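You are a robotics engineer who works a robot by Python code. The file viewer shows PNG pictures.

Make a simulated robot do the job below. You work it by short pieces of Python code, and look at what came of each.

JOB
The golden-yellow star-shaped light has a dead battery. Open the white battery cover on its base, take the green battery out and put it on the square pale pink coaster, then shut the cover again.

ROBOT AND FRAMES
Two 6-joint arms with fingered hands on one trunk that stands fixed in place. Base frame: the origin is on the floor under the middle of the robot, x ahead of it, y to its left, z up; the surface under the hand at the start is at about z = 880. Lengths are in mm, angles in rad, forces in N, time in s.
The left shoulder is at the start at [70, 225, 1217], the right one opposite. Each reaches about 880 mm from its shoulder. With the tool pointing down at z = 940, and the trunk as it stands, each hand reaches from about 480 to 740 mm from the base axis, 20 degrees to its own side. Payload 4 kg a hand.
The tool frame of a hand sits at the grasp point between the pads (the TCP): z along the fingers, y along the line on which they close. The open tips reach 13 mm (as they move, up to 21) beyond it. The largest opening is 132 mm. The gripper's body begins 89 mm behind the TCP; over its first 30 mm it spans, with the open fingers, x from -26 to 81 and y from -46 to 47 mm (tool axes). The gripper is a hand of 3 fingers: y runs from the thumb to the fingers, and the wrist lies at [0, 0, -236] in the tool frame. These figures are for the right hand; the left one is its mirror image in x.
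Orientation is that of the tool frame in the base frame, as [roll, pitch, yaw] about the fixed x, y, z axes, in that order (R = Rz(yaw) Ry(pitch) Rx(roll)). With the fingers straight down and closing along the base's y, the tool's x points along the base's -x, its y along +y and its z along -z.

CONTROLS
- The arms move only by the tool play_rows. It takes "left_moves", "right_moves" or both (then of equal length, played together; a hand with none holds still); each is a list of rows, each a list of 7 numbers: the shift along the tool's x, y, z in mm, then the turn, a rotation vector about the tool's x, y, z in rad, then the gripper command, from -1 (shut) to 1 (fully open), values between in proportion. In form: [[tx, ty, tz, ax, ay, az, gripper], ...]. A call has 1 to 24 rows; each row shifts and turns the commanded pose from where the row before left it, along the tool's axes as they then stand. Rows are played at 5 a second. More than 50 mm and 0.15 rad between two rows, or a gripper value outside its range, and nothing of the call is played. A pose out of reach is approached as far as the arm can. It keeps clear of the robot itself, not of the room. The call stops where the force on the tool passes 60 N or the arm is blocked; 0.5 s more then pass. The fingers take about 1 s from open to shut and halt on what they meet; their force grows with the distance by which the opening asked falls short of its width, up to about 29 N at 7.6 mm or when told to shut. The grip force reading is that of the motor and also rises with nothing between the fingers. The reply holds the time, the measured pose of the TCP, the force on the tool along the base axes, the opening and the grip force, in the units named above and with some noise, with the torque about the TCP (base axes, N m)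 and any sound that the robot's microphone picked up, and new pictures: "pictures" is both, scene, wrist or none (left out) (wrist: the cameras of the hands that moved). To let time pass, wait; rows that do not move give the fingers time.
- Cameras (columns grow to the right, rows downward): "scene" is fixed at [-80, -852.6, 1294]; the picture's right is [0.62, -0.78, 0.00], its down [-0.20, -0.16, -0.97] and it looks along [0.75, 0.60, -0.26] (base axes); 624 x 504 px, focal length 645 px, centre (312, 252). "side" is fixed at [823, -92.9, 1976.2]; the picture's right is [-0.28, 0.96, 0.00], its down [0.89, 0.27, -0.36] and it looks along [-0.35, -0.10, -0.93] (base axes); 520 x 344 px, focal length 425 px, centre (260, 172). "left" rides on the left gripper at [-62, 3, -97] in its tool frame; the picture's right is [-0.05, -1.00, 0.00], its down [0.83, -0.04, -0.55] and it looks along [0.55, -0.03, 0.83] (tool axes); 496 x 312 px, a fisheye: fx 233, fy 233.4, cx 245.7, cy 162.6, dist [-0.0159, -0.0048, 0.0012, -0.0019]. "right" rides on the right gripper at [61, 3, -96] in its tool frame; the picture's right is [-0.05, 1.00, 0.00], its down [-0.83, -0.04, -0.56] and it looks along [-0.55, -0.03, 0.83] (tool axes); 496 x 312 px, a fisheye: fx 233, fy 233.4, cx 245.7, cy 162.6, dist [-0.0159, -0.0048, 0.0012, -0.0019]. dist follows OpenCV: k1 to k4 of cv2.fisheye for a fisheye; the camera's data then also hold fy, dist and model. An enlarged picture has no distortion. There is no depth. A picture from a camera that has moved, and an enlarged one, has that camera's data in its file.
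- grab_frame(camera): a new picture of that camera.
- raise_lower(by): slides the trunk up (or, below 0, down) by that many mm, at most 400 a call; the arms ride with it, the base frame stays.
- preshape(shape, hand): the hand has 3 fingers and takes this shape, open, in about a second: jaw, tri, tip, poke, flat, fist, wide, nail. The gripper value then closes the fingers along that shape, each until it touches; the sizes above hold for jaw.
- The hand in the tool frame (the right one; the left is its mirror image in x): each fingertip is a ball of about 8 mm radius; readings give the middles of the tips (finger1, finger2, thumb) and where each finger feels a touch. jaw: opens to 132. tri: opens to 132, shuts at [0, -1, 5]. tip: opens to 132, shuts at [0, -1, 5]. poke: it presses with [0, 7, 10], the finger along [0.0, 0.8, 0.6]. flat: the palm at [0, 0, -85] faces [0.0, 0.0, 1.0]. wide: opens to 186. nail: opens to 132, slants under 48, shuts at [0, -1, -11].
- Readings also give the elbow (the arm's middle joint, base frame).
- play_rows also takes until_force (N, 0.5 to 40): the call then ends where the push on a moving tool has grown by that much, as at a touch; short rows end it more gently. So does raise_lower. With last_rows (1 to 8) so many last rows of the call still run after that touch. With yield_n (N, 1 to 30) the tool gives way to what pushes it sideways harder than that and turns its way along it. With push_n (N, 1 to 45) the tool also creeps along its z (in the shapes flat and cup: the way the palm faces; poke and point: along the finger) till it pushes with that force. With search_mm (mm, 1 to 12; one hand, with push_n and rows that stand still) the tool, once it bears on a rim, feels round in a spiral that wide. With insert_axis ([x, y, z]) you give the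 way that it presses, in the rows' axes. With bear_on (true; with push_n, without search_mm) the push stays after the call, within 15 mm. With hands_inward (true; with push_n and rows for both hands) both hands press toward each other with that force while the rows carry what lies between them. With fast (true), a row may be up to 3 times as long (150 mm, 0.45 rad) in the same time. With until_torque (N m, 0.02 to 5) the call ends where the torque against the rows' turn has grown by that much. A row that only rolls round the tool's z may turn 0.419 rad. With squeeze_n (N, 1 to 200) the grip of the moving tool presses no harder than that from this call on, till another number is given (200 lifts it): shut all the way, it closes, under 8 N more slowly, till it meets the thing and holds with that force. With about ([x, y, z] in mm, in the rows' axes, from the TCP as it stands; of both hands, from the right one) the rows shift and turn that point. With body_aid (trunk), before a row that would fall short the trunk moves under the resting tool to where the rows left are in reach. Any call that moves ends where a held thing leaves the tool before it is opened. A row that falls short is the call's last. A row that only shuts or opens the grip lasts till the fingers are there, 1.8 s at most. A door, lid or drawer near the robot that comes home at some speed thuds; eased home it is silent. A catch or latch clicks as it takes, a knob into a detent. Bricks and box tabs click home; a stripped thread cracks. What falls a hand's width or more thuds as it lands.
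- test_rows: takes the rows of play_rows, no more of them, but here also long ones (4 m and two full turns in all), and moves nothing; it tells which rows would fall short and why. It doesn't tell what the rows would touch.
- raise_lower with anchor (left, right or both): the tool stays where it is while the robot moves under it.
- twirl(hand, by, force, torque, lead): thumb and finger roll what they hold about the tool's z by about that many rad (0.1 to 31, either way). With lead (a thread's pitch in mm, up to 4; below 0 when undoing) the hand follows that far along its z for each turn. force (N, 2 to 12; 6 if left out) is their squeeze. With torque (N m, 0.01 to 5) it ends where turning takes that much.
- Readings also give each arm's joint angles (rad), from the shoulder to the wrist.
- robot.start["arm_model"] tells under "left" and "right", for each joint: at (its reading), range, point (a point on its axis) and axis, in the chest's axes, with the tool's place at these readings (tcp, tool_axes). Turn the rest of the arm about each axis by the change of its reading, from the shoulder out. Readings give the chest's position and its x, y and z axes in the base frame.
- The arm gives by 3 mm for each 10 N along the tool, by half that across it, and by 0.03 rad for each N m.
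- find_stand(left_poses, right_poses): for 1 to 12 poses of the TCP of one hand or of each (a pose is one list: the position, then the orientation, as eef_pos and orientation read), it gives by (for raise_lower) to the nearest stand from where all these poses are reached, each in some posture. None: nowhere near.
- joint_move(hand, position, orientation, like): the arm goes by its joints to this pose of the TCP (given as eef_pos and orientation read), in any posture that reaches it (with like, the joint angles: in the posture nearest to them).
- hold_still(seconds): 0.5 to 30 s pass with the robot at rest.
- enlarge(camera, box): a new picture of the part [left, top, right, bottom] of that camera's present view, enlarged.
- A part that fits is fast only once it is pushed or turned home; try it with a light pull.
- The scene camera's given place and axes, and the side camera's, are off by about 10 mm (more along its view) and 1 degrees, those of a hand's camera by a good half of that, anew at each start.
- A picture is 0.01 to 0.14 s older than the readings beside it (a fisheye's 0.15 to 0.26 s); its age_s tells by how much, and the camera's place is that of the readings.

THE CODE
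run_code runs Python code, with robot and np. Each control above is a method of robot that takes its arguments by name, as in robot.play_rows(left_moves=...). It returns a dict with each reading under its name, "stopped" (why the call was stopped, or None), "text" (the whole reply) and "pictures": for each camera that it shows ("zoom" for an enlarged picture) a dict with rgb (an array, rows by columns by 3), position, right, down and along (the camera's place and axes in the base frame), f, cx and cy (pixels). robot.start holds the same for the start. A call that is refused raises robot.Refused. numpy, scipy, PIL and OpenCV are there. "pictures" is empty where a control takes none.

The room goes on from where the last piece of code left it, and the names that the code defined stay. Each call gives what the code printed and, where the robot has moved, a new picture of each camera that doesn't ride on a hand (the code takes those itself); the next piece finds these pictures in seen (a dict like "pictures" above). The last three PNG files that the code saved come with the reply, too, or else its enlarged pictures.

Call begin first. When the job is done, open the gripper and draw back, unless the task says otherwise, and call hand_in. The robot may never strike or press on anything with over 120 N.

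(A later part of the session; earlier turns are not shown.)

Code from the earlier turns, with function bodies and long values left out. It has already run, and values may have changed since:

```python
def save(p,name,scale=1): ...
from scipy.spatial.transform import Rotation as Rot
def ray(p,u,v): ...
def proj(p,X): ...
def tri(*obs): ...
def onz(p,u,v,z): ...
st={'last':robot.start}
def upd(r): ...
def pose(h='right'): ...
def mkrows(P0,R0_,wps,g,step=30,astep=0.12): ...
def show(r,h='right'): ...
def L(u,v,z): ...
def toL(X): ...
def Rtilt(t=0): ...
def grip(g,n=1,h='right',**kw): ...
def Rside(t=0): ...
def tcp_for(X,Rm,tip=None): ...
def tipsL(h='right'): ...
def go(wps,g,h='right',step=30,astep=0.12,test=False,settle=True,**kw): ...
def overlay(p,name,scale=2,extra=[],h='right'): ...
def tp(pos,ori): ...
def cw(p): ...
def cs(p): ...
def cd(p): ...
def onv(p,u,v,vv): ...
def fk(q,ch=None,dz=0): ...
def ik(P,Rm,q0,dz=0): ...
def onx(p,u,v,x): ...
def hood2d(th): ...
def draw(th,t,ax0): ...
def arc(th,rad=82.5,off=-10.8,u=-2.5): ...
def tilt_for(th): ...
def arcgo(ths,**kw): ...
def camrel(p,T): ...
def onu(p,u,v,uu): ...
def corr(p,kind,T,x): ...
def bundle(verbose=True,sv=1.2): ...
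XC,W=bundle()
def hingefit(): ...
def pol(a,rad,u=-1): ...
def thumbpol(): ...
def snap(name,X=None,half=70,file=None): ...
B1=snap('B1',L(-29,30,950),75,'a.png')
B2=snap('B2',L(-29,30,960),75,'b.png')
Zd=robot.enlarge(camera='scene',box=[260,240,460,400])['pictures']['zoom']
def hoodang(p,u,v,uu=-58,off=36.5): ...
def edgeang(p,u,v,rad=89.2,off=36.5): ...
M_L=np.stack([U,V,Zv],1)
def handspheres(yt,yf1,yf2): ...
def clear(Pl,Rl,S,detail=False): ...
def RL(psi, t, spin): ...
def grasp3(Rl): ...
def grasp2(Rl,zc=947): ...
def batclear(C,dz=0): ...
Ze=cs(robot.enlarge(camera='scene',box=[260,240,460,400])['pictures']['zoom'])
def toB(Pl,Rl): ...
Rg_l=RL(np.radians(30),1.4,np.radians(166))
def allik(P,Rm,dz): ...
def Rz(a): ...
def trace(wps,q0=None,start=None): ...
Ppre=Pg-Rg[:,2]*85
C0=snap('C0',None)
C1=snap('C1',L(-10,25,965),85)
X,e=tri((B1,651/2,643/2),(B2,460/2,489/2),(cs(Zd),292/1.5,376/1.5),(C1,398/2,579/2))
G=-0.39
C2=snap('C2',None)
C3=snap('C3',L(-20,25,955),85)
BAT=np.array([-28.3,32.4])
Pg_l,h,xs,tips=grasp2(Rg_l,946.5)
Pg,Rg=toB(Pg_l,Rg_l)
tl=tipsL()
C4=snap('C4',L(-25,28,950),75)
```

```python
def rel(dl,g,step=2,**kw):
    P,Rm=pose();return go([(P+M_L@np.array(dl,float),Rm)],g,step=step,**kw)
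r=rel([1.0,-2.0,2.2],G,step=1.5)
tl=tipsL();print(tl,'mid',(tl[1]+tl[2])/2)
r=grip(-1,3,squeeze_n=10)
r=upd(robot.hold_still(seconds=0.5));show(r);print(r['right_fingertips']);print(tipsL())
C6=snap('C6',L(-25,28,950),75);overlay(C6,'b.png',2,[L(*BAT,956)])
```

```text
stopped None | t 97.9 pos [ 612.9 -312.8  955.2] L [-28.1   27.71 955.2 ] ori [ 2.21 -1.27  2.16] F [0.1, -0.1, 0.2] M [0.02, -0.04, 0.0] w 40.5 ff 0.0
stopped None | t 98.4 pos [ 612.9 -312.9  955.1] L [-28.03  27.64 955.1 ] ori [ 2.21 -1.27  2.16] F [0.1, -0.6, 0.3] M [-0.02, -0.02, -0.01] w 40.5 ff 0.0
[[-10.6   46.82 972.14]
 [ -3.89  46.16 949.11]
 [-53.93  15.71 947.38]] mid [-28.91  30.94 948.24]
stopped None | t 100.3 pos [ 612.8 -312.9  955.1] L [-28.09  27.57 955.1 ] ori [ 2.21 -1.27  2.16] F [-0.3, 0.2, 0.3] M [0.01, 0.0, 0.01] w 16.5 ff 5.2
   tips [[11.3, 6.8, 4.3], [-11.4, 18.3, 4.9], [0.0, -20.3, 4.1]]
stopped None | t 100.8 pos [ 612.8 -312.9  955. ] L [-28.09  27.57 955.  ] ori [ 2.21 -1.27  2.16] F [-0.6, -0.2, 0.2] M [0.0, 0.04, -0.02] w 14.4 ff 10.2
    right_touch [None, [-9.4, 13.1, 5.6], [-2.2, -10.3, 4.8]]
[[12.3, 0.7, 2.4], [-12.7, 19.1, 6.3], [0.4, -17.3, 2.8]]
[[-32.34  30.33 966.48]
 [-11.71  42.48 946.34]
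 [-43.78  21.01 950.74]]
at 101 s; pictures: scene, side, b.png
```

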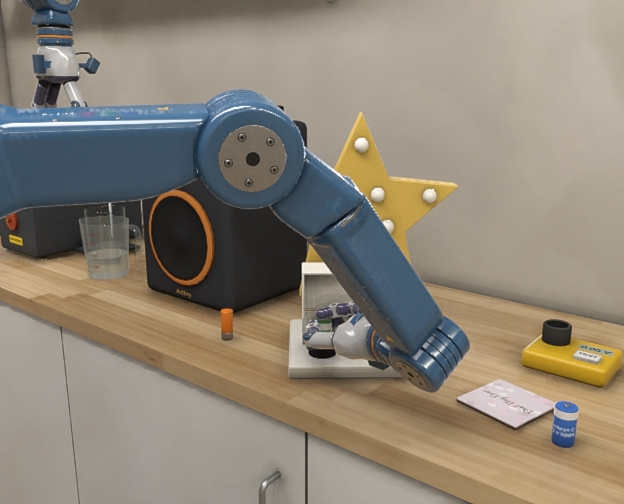

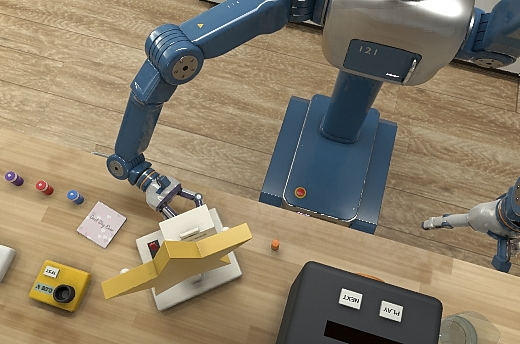

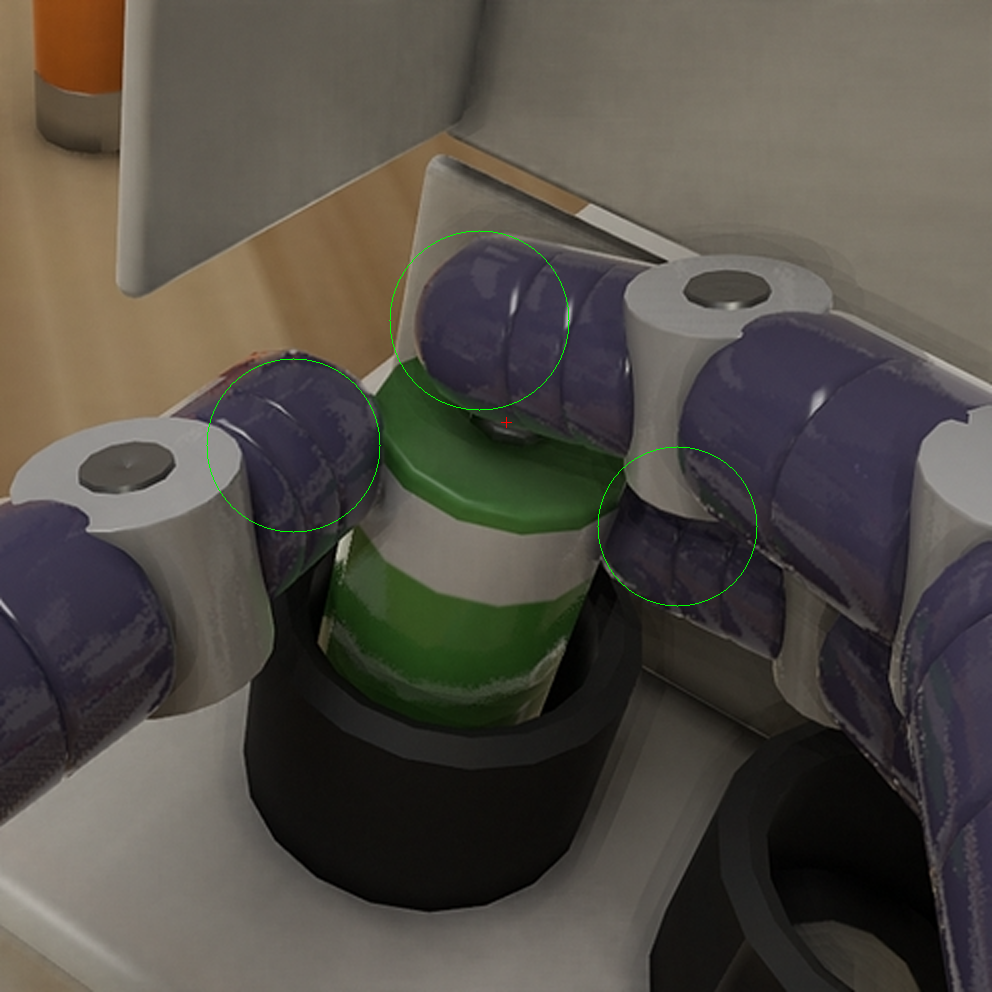

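```python
r=grip(-0.45,3)
Rg_l=RL(np.radians(30),1.4,np.radians(163));Pg_l,h,xs,tips=grasp2(Rg_l,944.5);Pg,Rg=toB(Pg_l,Rg_l);print(Pg_l,tips)
r=go([(Pg,Rg)],-0.45,step=1.5,astep=0.02,until_force=3)
tl=tipsL();print(tl,'mid',(tl[1]+tl[2])/2)
C7=snap('C7',L(-25,28,950),75);overlay(C7,'b.png',2,[L(*BAT,956)])
```

```text
stopped None | t 102.4 pos [ 612.8 -312.9  955.1] L [-28.09  27.57 955.1 ] ori [ 2.21 -1.27  2.16] F [0.1, -1.0, 0.9] M [-0.01, -0.01, 0.02] w 37.4 ff 0.1
   tips [[11.7, 27.4, 4.8], [-11.9, 25.7, 5.1], [0.1, -26.9, 4.7]]
[-28.11  28.57 950.91] [[-46.09  21.25 944.49]
 [-10.51  43.55 944.51]
 [-28.26  37.11 963.64]
 [-18.53  43.42 967.13]]
stopped None | t 103.4 pos [ 613.8 -313.7  951.7] L [-26.84  27.83 951.7 ] ori [ 2.11 -1.23  2.27] F [0.8, -1.3, 0.3] M [0.01, -0.02, -0.02] w 37.4 ff 0.0
stopped None | t 103.9 pos [ 613.6 -313.7  951.7] L [-26.96  27.68 951.7 ] ori [ 2.11 -1.23  2.27] F [1.4, 0.0, 0.2] M [0.02, -0.01, 0.02] w 37.4 ff 0.0
[[-11.19  46.   969.76]
 [ -4.81  45.43 946.97]
 [-50.95  17.7  943.28]] mid [-27.88  31.56 945.13]
at 104 s; pictures: scene, side, b.png
```

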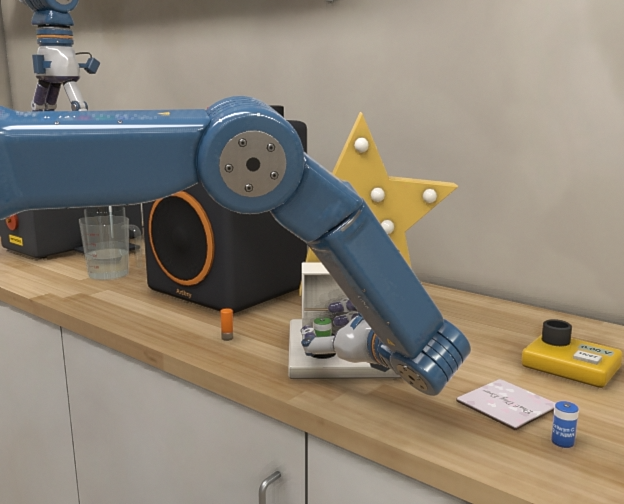

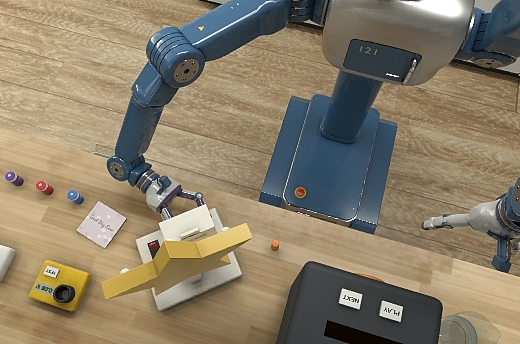

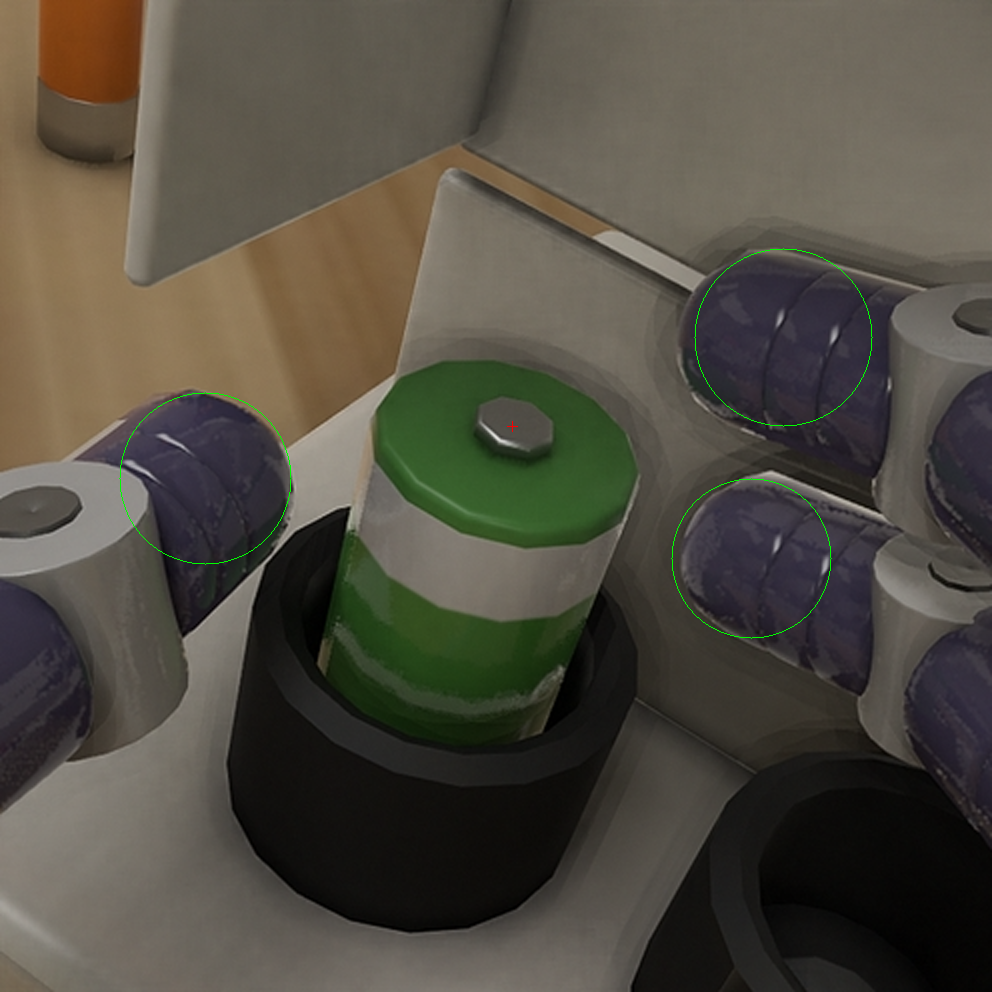

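```python
GH=-0.77
r=grip(GH,4,squeeze_n=12)
r=upd(robot.hold_still(seconds=0.8));show(r);print(r['right_fingertips']);print(tipsL())
C8=snap('C8',L(-25,28,950),75);overlay(C8,'b.png',2,[L(*BAT,956)])
```

```text
stopped None | t 105.6 pos [ 613.7 -313.7  951.6] L [-26.9   27.75 951.6 ] ori [ 2.11 -1.23  2.26] F [0.3, -0.3, 0.2] M [0.0, -0.01, 0.0] w 18.8 ff 11.9
    right_touch [None, [-10.5, 14.4, 5.8], [-1.9, -9.7, 5.1]]
   tips [[11.2, 7.1, 0.7], [-12.5, 19.5, 4.1], [-0.7, -15.5, 3.0]]
stopped None | t 106.4 pos [ 613.7 -313.7  951.6] L [-26.9   27.75 951.6 ] ori [ 2.11 -1.23  2.27] F [0.5, -0.1, 0.4] M [-0.02, 0.01, -0.05] w 18.8 ff 12.1
    right_touch [None, [-10.0, 14.2, 6.9], [-1.1, -9.7, 4.7]]
[[11.2, 7.1, 0.7], [-12.5, 19.5, 4.1], [-0.7, -15.5, 3.0]]
[[-25.27  32.01 964.07]
 [ -9.04  41.42 944.71]
 [-40.61  22.27 945.98]]
at 106 s; pictures: scene, side, b.png
```

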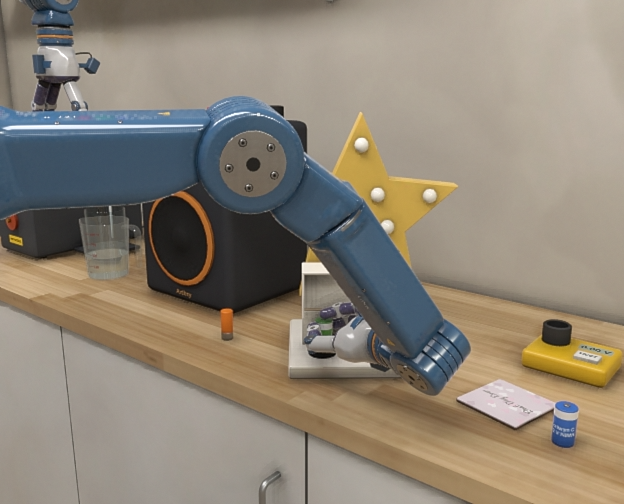

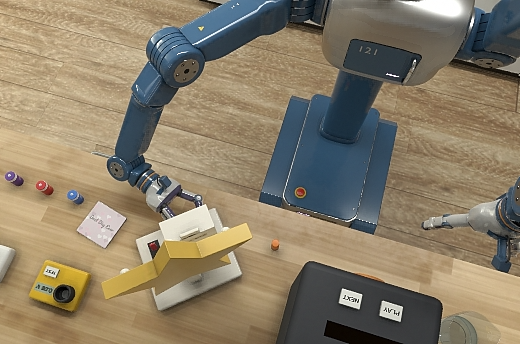

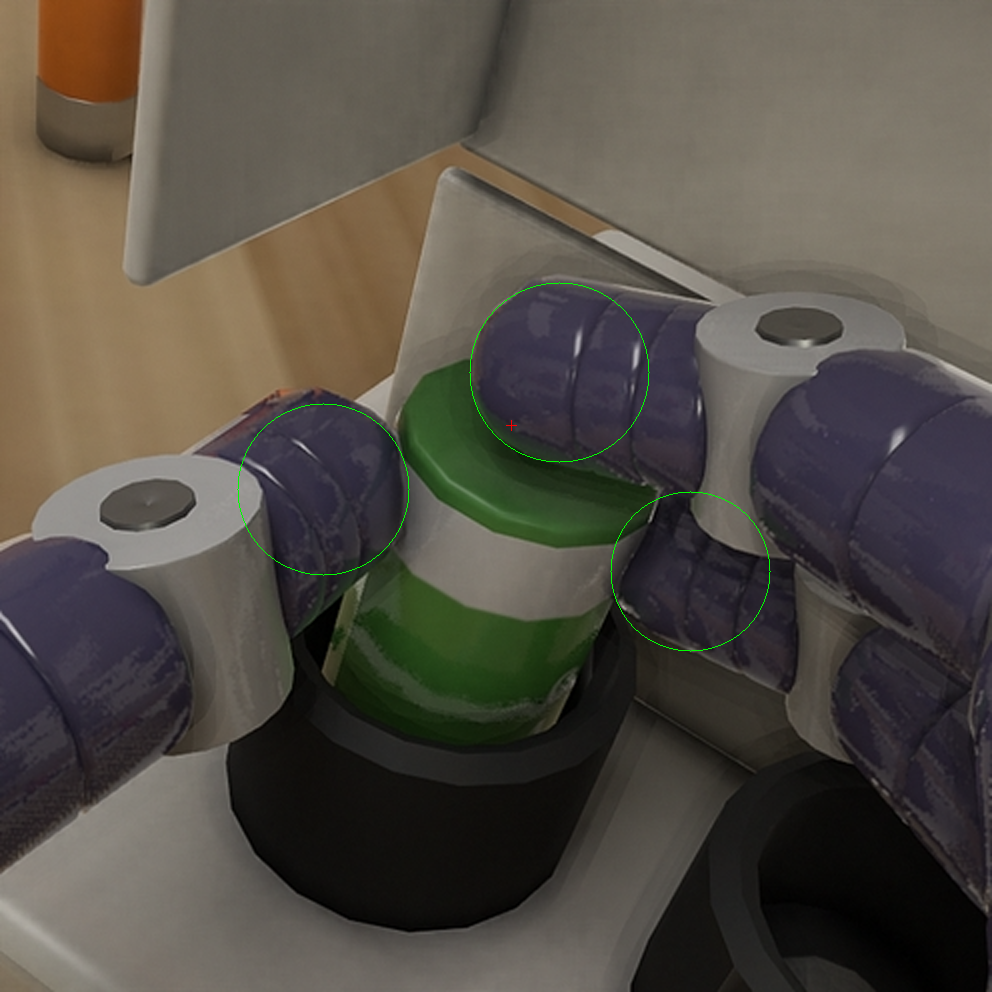

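```python
r=rel([-0.5,0,10],GH,step=2,until_force=4)
print(st['last']['right_fingertips'])
def snapT(name,file):
    P,Rm=pose();return snap(name,P+Rm@np.array([-10,0,5]),75,file)
C9=snapT('C9','a.png')
r=upd(robot.hold_still(seconds=3));show(r)
C10=snapT('C10','b.png')
```

```text
stopped None | t 108.1 pos [ 613.1 -313.7  961. ] L [-27.28  27.29 961.  ] ori [ 2.1  -1.24  2.28] F [0.8, -0.2, -0.5] M [0.0, -0.02, -0.03] w 18.2 ff 11.8
    right_touch [None, [-10.3, 13.3, 5.8], [-1.3, -10.0, 4.3]]
stopped None | t 108.7 pos [ 613.  -313.7  960.8] L [-27.34  27.21 960.8 ] ori [ 2.1  -1.24  2.28] F [0.1, 0.4, -0.8] M [-0.04, 0.02, -0.01] w 18.2 ff 11.4
    right_touch [None, [-9.9, 14.4, 6.1], [-1.5, -9.6, 4.7]]
[[11.2, 7.1, 0.7], [-12.5, 19.5, 4.1], [-0.7, -15.5, 3.0]]
stopped None | t 111.7 pos [ 613.  -313.6  960.8] L [-27.42  27.28 960.8 ] ori [ 2.1  -1.24  2.28] F [0.4, 0.0, -0.3] M [-0.04, 0.0, 0.01] w 16.9 ff 9.1
    right_touch [None, [-10.1, 13.2, 5.8], [-1.8, -11.1, 6.1]]
at 112 s; pictures: scene, side, a.png, b.png
```

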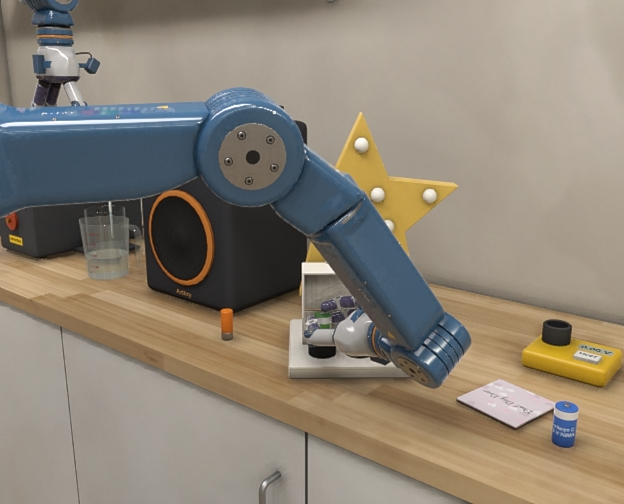

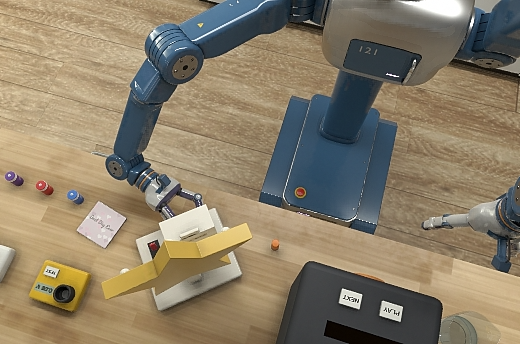

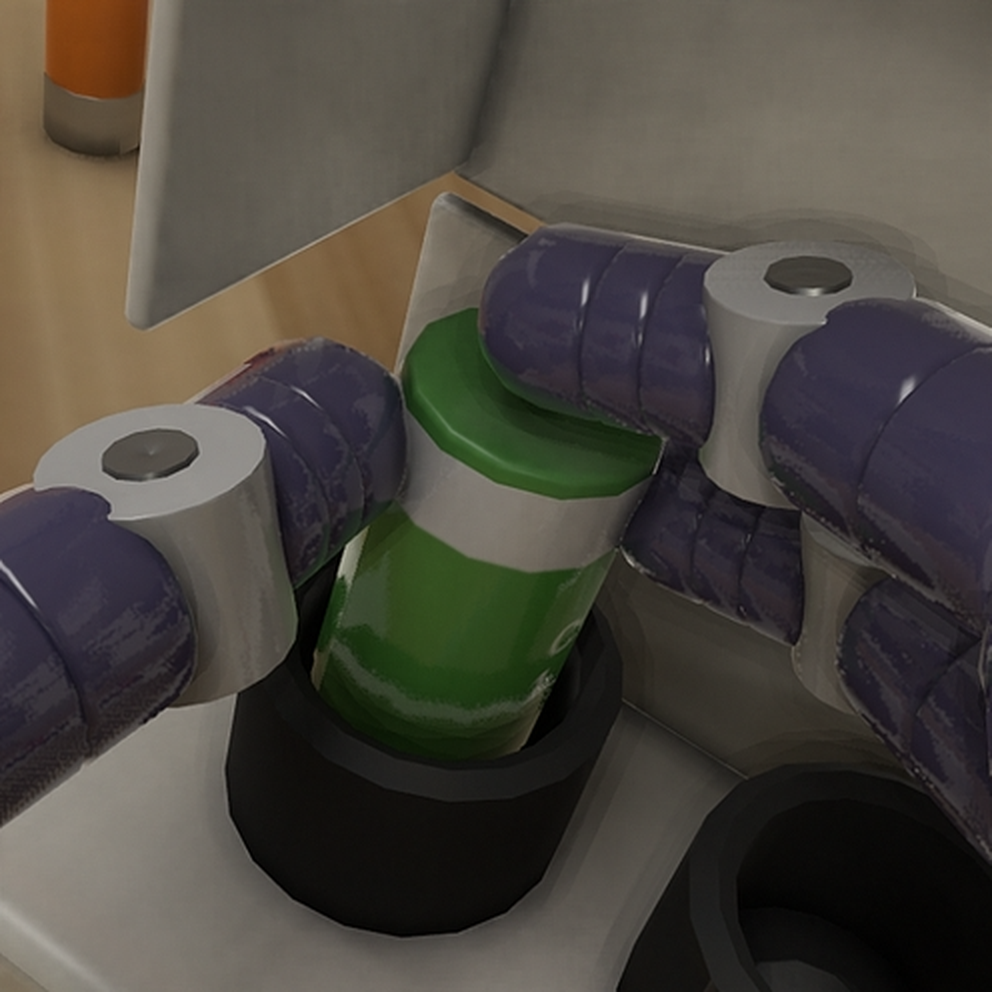

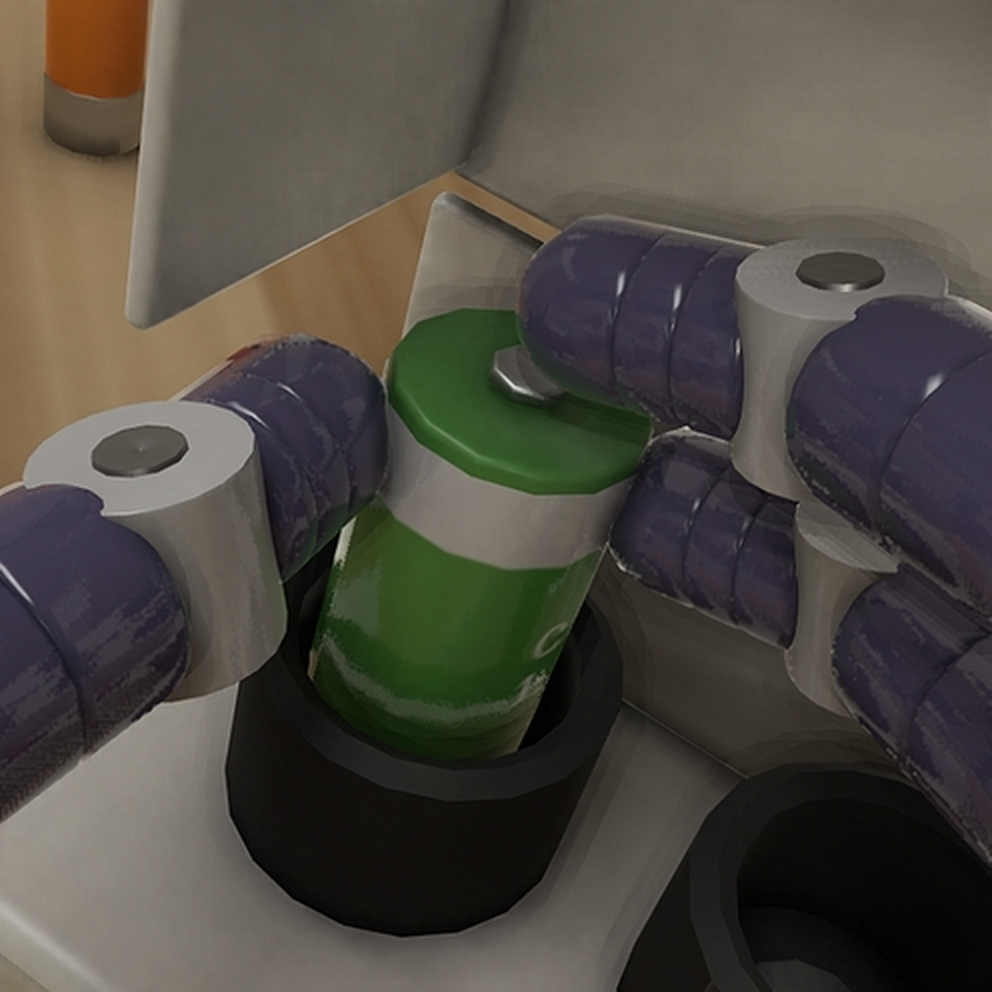

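```python
print(st['last']['right_fingertips'])
for i in range(3):
    r=upd(robot.hold_still(seconds=1.5));show(r);print(r['right_fingertips'])
C11=snapT('C11','b.png')
P,Rm=pose()
for nm,p,uv in(('C10',C10,(521,400)),):
    o,d=ray(p,uv[0]/2,uv[1]/2);X=o+d*(963.5-o[2])/d[2];print(nm,toL(X),Rm.T@(X-P))
```

```text
[[11.6, 9.4, 3.1], [-11.9, 17.5, 4.8], [0.0, -18.1, 4.1]]
stopped None | t 113.2 pos [ 613.  -313.7  960.8] L [-27.34  27.21 960.8 ] ori [ 2.1  -1.24  2.28] F [0.9, -0.3, -1.1] M [0.0, 0.03, 0.0] w 14.8 ff 0.5
    right_touch [None, [-10.5, 12.4, 6.0], [-1.7, -11.7, 5.9]]
[[12.3, 12.3, 4.7], [-11.8, 18.3, 5.9], [0.2, -19.0, 4.7]]
stopped None | t 114.7 pos [ 613.  -313.7  960.8] L [-27.34  27.21 960.8 ] ori [ 2.1  -1.24  2.28] F [-0.1, 0.4, -0.4] M [0.02, -0.02, -0.01] w 15.7 ff 3.0
    right_touch [None, [-10.5, 12.0, 5.5], [-2.9, -11.7, 6.1]]
[[12.4, 11.7, 4.3], [-11.8, 18.3, 5.9], [-0.3, -18.3, 3.2]]
stopped None | t 116.2 pos [ 613.  -313.7  960.8] L [-27.34  27.21 960.8 ] ori [ 2.1  -1.24  2.28] F [0.4, 0.3, -0.5] M [0.01, 0.01, 0.01] w 16.5 ff 4.6
    right_touch [None, [-9.9, 13.0, 5.7], [-1.2, -10.6, 6.0]]
[[12.4, 11.7, 4.3], [-11.8, 18.3, 5.9], [-0.3, -18.3, 3.2]]
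C10 [-27.58  31.22 963.5 ] [2.6  2.67 3.09]
at 116 s; pictures: scene, side, b.png
```

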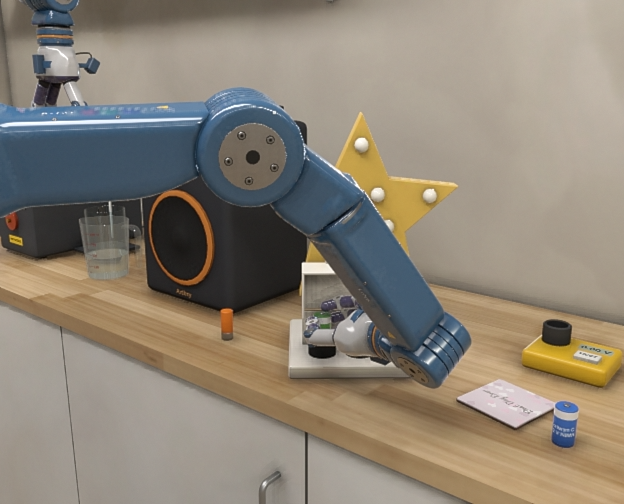

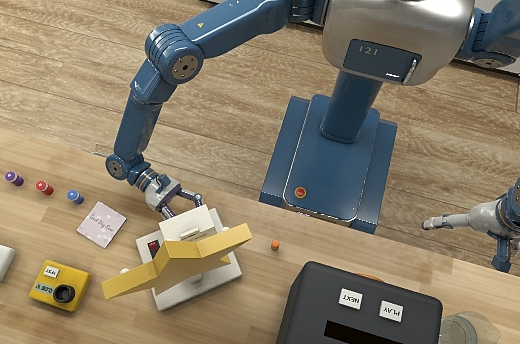

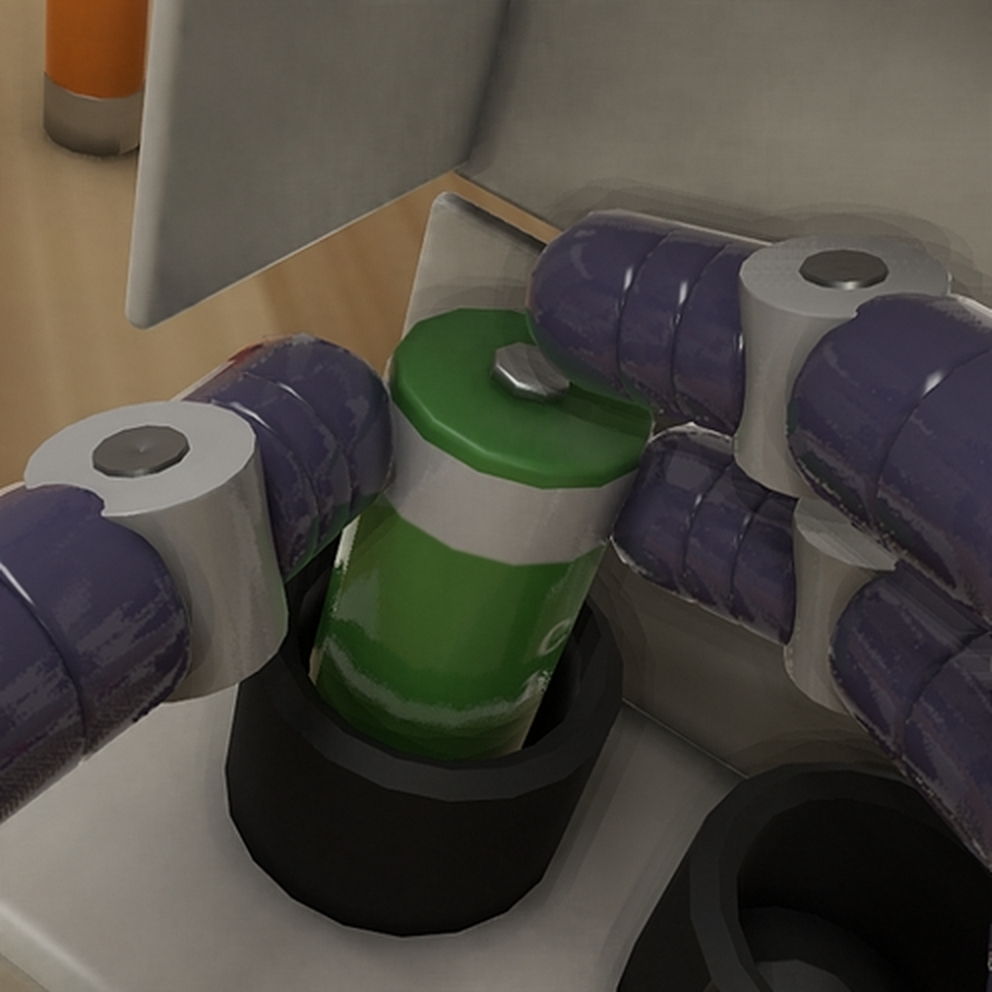

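```python
GH=-0.86
r=grip(GH,3,squeeze_n=8)
for i in range(4):
    r=upd(robot.hold_still(seconds=1.5));show(r);print(r['right_fingertips'])
C12=snapT('C12','b.png')
```

```text
stopped None | t 117.0 pos [ 613.  -313.6  960.8] L [-27.42  27.28 960.8 ] ori [ 2.1  -1.24  2.28] F [1.2, 0.2, -0.7] M [-0.02, -0.03, 0.0] w 16.8 ff 7.6
    right_touch [None, [-9.7, 13.0, 5.5], [-1.0, -11.5, 5.1]]
   tips [[12.5, 8.9, 3.2], [-11.8, 18.3, 5.9], [0.0, -17.0, 3.9]]
stopped None | t 118.5 pos [ 613.  -313.6  960.8] L [-27.42  27.28 960.8 ] ori [ 2.1  -1.24  2.28] F [0.7, 0.8, -1.4] M [0.02, -0.05, 0.0] w 16.8 ff 7.5
    right_touch [None, [-9.3, 13.5, 5.7], [-1.7, -10.2, 5.2]]
[[12.5, 8.9, 3.2], [-11.8, 18.3, 5.9], [0.0, -17.0, 3.9]]
stopped None | t 120.0 pos [ 613.  -313.6  960.8] L [-27.42  27.28 960.8 ] ori [ 2.1  -1.24  2.28] F [-0.4, -0.7, -0.8] M [0.02, -0.01, 0.0] w 16.8 ff 8.1
    right_touch [None, [-9.9, 13.4, 6.5], [-2.1, -11.2, 5.1]]
[[12.5, 8.9, 3.2], [-11.8, 18.3, 5.9], [0.0, -17.0, 3.9]]
stopped None | t 121.5 pos [ 613.  -313.7  960.8] L [-27.34  27.21 960.8 ] ori [ 2.1  -1.24  2.28] F [0.8, 0.2, -1.2] M [-0.05, 0.02, -0.01] w 16.9 ff 8.0
    right_touch [None, [-10.1, 13.1, 7.0], [-1.8, -10.7, 5.3]]
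[[12.5, 8.9, 3.2], [-11.6, 17.9, 4.9], [0.0, -17.0, 3.9]]
stopped None | t 123.0 pos [ 613.  -313.6  960.8] L [-27.42  27.28 960.8 ] ori [ 2.1  -1.24  2.28] F [-0.3, -1.1, 0.2] M [-0.02, -0.01, 0.01] w 16.9 ff 7.6
    right_touch [None, [-10.6, 12.6, 5.7], [-2.1, -10.3, 4.9]]
[[12.5, 8.9, 3.2], [-11.6, 17.9, 4.9], [0.0, -17.0, 3.9]]
at 123 s; pictures: scene, side, b.png
```

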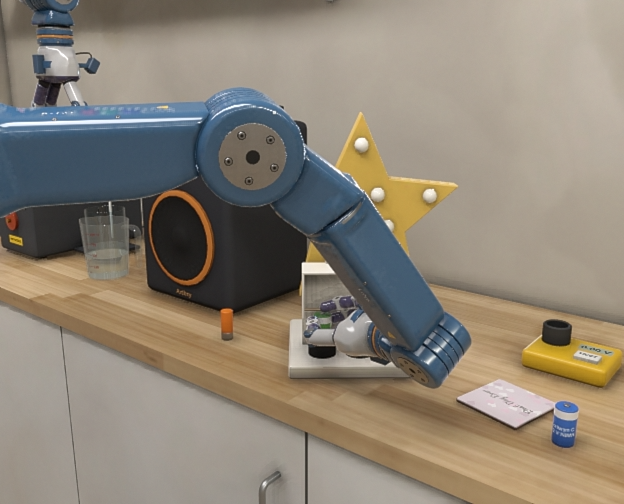

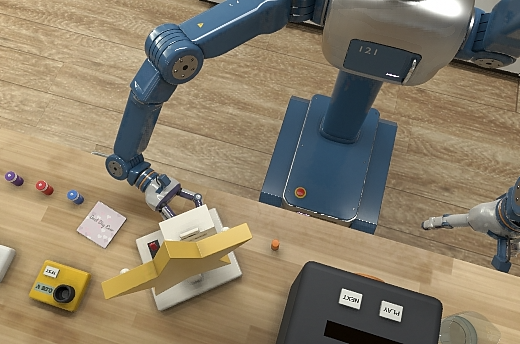

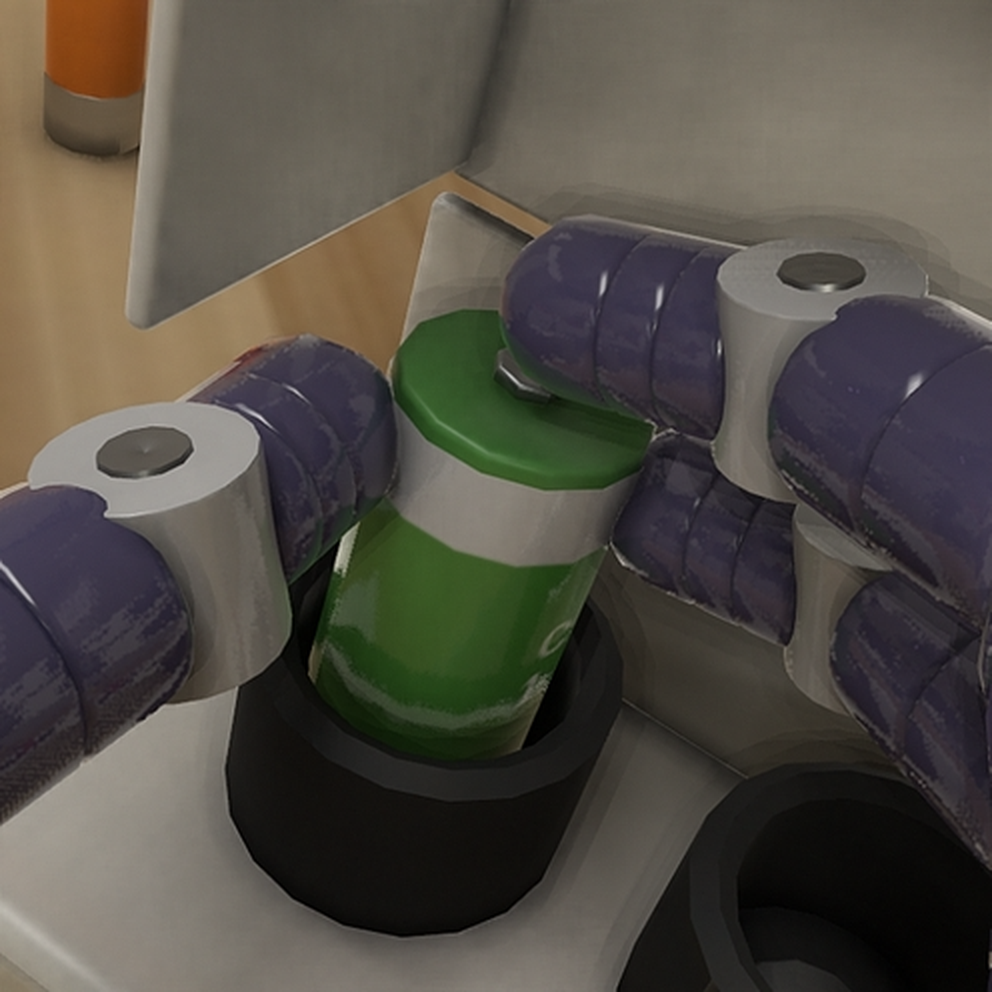

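```python
P,Rm=pose();Pl=toL(P);Rl=M_L.T@Rm;S=handspheres(-17,9,18)
for d in [(0,0,0),(0,-1,10),(0,-1,21),(0,-10,21),(0,-25,21),(0,-50,21)]:
    print(d,{k:round(float(v),1) for k,v in clear(Pl+d,Rl,S,True).items()})
r=go([(L(-27.4,26.8,981.5),Rm)],GH,step=2.5,until_force=3.5)
C13=snapT('C13','b.png');C14=snap('C14',None,file='a.png')
Zf=cs(robot.enlarge(camera='scene',box=[280,280,380,380])['pictures']['zoom']);save(Zf,'c.png',1.5)
```

```text
(0, 0, 0) {'wallL': 5.1, 'wallR': 7.5, 'front': 26.4, 'back': 13.8, 'base': 40.1, 'switch': 58.6, 'h1': 14.7, 'h2': 18.6}
(0, -1, 10) {'wallL': 4.2, 'wallR': 7.7, 'front': 16.8, 'back': 14.8, 'base': 50.1, 'switch': 65.3, 'h1': 24.7, 'h2': 28.3}
(0, -1, 21) {'wallL': 4.2, 'wallR': 7.7, 'front': 6.3, 'back': 14.8, 'base': 61.1, 'switch': 73.3, 'h1': 35.7, 'h2': 38.8}
(0, -10, 21) {'wallL': 4.8, 'wallR': 11.4, 'front': 10.5, 'back': 23.8, 'base': 61.6, 'switch': 75.3, 'h1': 35.7, 'h2': 38.7}
(0, -25, 21) {'wallL': 13.5, 'wallR': 22.4, 'front': 17.7, 'back': 38.8, 'base': 61.7, 'switch': 80.6, 'h1': 35.8, 'h2': 40.0}
(0, -50, 21) {'wallL': 31.9, 'wallR': 41.5, 'front': 33.2, 'back': 63.8, 'base': 61.7, 'switch': 92.9, 'h1': 41.8, 'h2': 47.9}
stopped None | t 125.1 pos [ 612.7 -312.8  982.4] L [-28.23  27.55 982.4 ] ori [ 2.1  -1.24  2.28] F [0.0, -0.5, -1.0] M [0.02, 0.0, 0.0] w 16.9 ff 8.2
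    right_touch [None, [-9.7, 12.8, 6.1], [-1.3, -10.9, 4.9]]
stopped None | t 125.6 pos [ 612.9 -312.9  982.4] L [-28.03  27.64 982.4 ] ori [ 2.1  -1.23  2.28] F [1.2, 0.1, -0.7] M [-0.02, 0.0, -0.03] w 16.9 ff 8.1
    right_touch [None, [-10.5, 13.4, 6.5], [-1.6, -10.6, 6.0]]
at 126 s; pictures: scene, side, b.png, a.png, c.png
```

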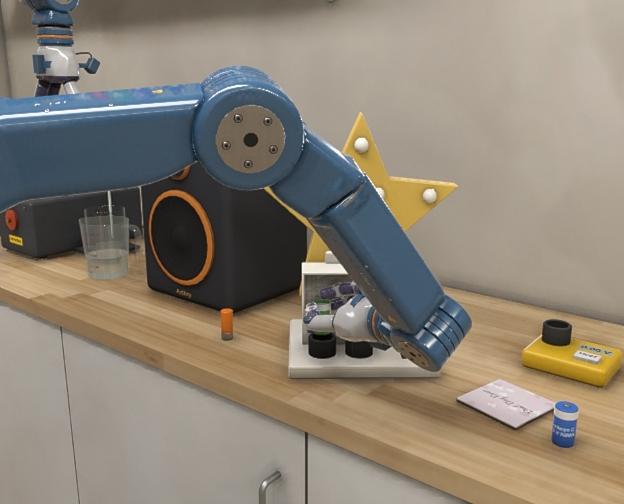

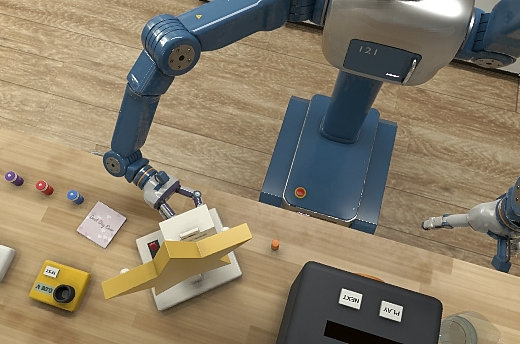

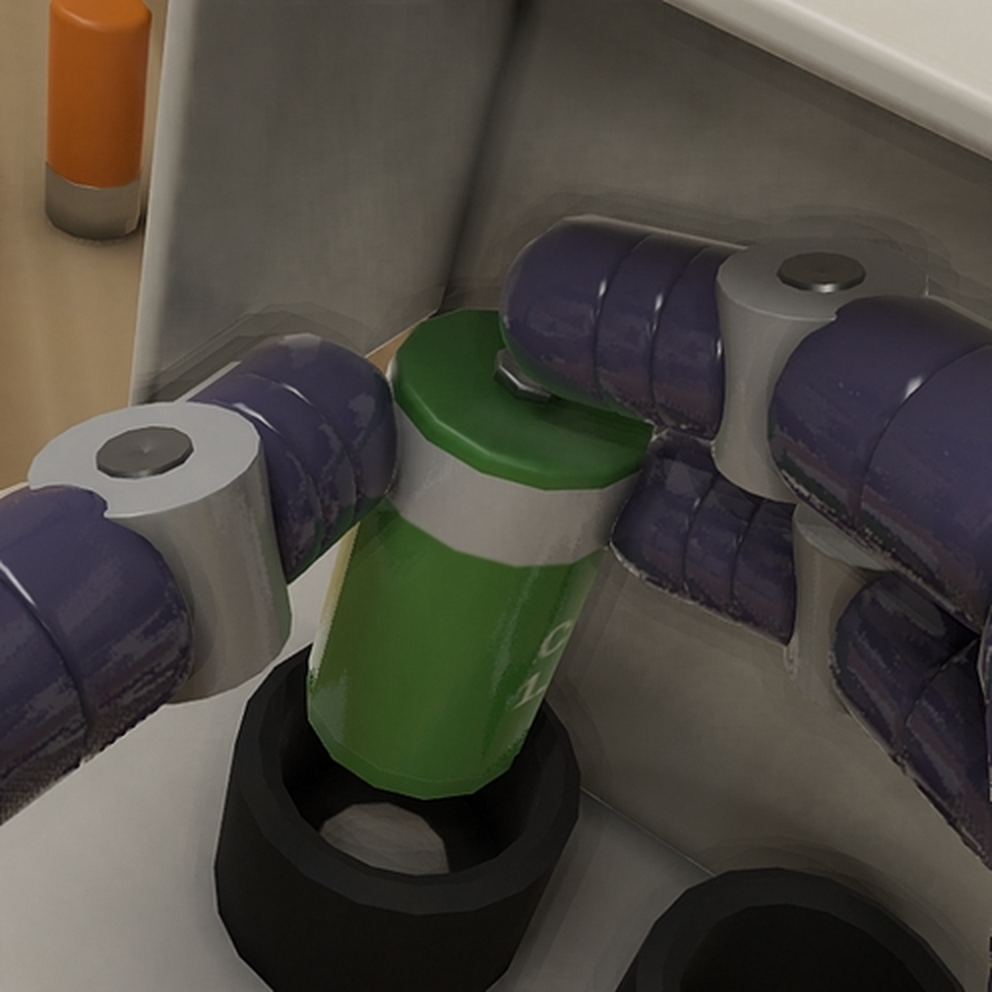

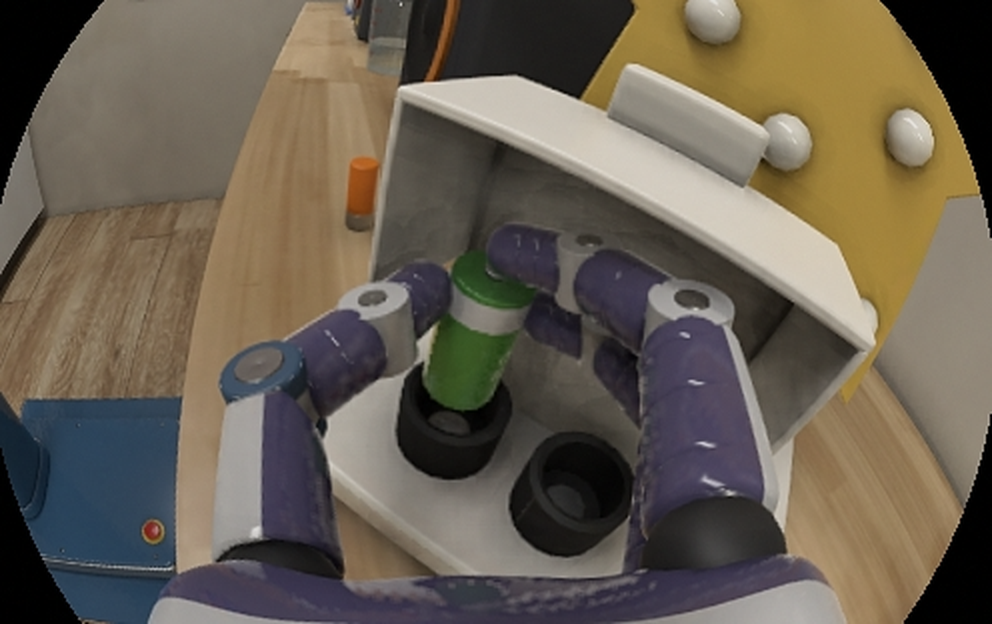

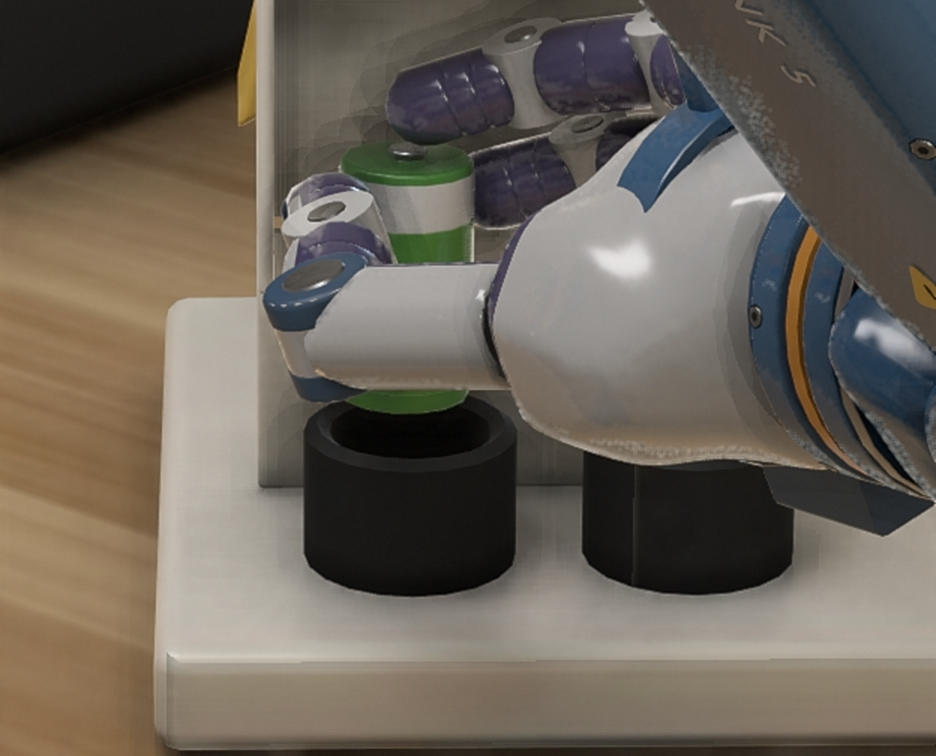

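```python
P,Rm=pose()
r=go([(L(-27,-10,982),Rm),(L(-20,-60,982),Rm)],GH,step=5,until_force=4)
P,Rm=pose()
BOT_T=Rm.T@(np.array([0,0,906-951.6])+M_L@np.array([0.0,4.0,0]))   # battery bottom centre in the tool frame (approx.)
print(BOT_T)
cen=np.mean([W['c1'],W['c3']],0);print('coaster',cen,np.mean([W['c2'],W['c4']],0))
yaw0=np.arctan2(Rm[1,2],Rm[0,2]);print(np.degrees(yaw0))
Rc=Rz(np.radians(0)-yaw0)@Rm
Pc=np.array([676.5,-570,886])-Rc@BOT_T
wps=[(np.array([590,-470,990.]),Rz(np.radians(35)-yaw0)@Rm),(Pc+[0,0,50],Rc),(Pc,Rc)]
trace(wps);go(wps,GH,test=True,step=50,astep=0.15)
C15=snapT('C15','b.png')
```

```text
stopped None | t 130.0 pos [ 550.5 -374.7  980.5] L [-19.81 -59.8  980.5 ] ori [ 2.1  -1.23  2.28] F [0.3, -0.5, -1.2] M [-0.01, -0.02, 0.0] w 14.0 ff 7.3
    right_touch [None, [-10.3, 12.8, 5.4], [-2.3, -10.9, 5.3]]
stopped None | t 130.5 pos [ 550.4 -374.7  980.5] L [-19.88 -59.87 980.5 ] ori [ 2.1  -1.23  2.28] F [0.7, -0.3, -1.2] M [-0.01, -0.02, 0.0] w 14.0 ff 8.1
    right_touch [None, [-10.8, 12.8, 5.9], [-2.8, -11.2, 5.9]]
[-43.02 -11.04  11.07]
coaster [ 677.42 -570.95  886.59] [ 675.9  -569.95  888.34]
69.5087629404391
[ 2.01  0.98  0.    1.26  0.87 -1.42 -1.19] 0.0 51.5 [ 243. -494. 1268.] [ 432. -600. 1034.]
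[ 2.07  1.04  0.    1.29  0.88 -1.33 -1.18] 0.0 48.1 [ 226. -504. 1269.] [ 419. -604. 1035.]
[ 2.13  1.11  0.    1.33  0.88 -1.24 -1.17] 0.0 44.1 [ 208. -514. 1269.] [ 406. -607. 1037.]
[ 2.19  1.17  0.    1.37  0.88 -1.13 -1.17] 0.0 39.1 [ 189. -523. 1267.] [ 395. -607. 1039.]
[ 2.26  1.24  0.    1.41  0.87 -1.02 -1.16] 0.0 33.2 [ 169. -530. 1262.] [ 385. -606. 1040.]
[ 2.34  1.32  0.    1.45  0.86 -0.89 -1.16] 0.0 25.9 [ 148. -537. 1253.] [ 378. -604. 1042.]

[ 2.33  1.3   0.    1.46  0.99 -0.83 -1.23] 0.0 28.4 [ 152. -536. 1255.] [ 379. -600. 1040.]
[ 2.3   1.27  0.    1.46  1.16 -0.79 -1.33] 0.0 33.4 [ 160. -534. 1259.] [ 382. -595. 1039.]
[ 2.26  1.23  0.    1.46  1.36 -0.77 -1.43] 0.0 40.8 [ 172. -529. 1264.] [ 388. -589. 1038.]
[ 2.22  1.17  0.    1.46  1.57 -0.77 -1.53] 0.0 49.6 [ 187. -523. 1270.] [ 396. -582. 1036.]
[ 2.17  1.11  0.    1.45  1.78 -0.77 -1.62] 0.0 56.8 [ 205. -514. 1275.] [ 406. -575. 1035.]
[ 2.12  1.04  0.    1.43  1.98 -0.79 -1.69] 0.0 58.3 [ 225. -503. 1278.] [ 418. -568. 1033.]

[ 2.08  1.02  0.    1.41  2.   -0.82 -1.68] 0.0 60.3 [ 232. -500. 1274.] [ 418. -568. 1025.]
[ 2.04  1.    0.    1.39  2.02 -0.85 -1.67] 0.0 62.2 [ 239. -496. 1270.] [ 418. -568. 1017.]
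[ 2.    0.98  0.    1.38  2.04 -0.88 -1.66] 0.0 63.9 [ 246. -493. 1266.] [ 418. -568. 1008.]
[ 1.96  0.96  0.    1.36  2.06 -0.9  -1.65] 0.0 65.5 [ 252. -489. 1261.] [ 418. -568. 1000.]
[ 1.92  0.94  0.    1.34  2.08 -0.93 -1.63] 0.0 66.8 [ 259. -485. 1255.] [ 418. -568.  992.]
[ 1.88  0.92  0.    1.32  2.09 -0.95 -1.62] 0.0 68.0 [ 265. -482. 1249.] [ 418. -568.  983.]

every row is in reach
right fingertips at the last pose, as now bent (base frame): [[676.0, -573.0, 945.0], [675.0, -589.0, 925.0], [675.0, -552.0, 926.0]]
at 130 s; pictures: scene, side, b.png
```

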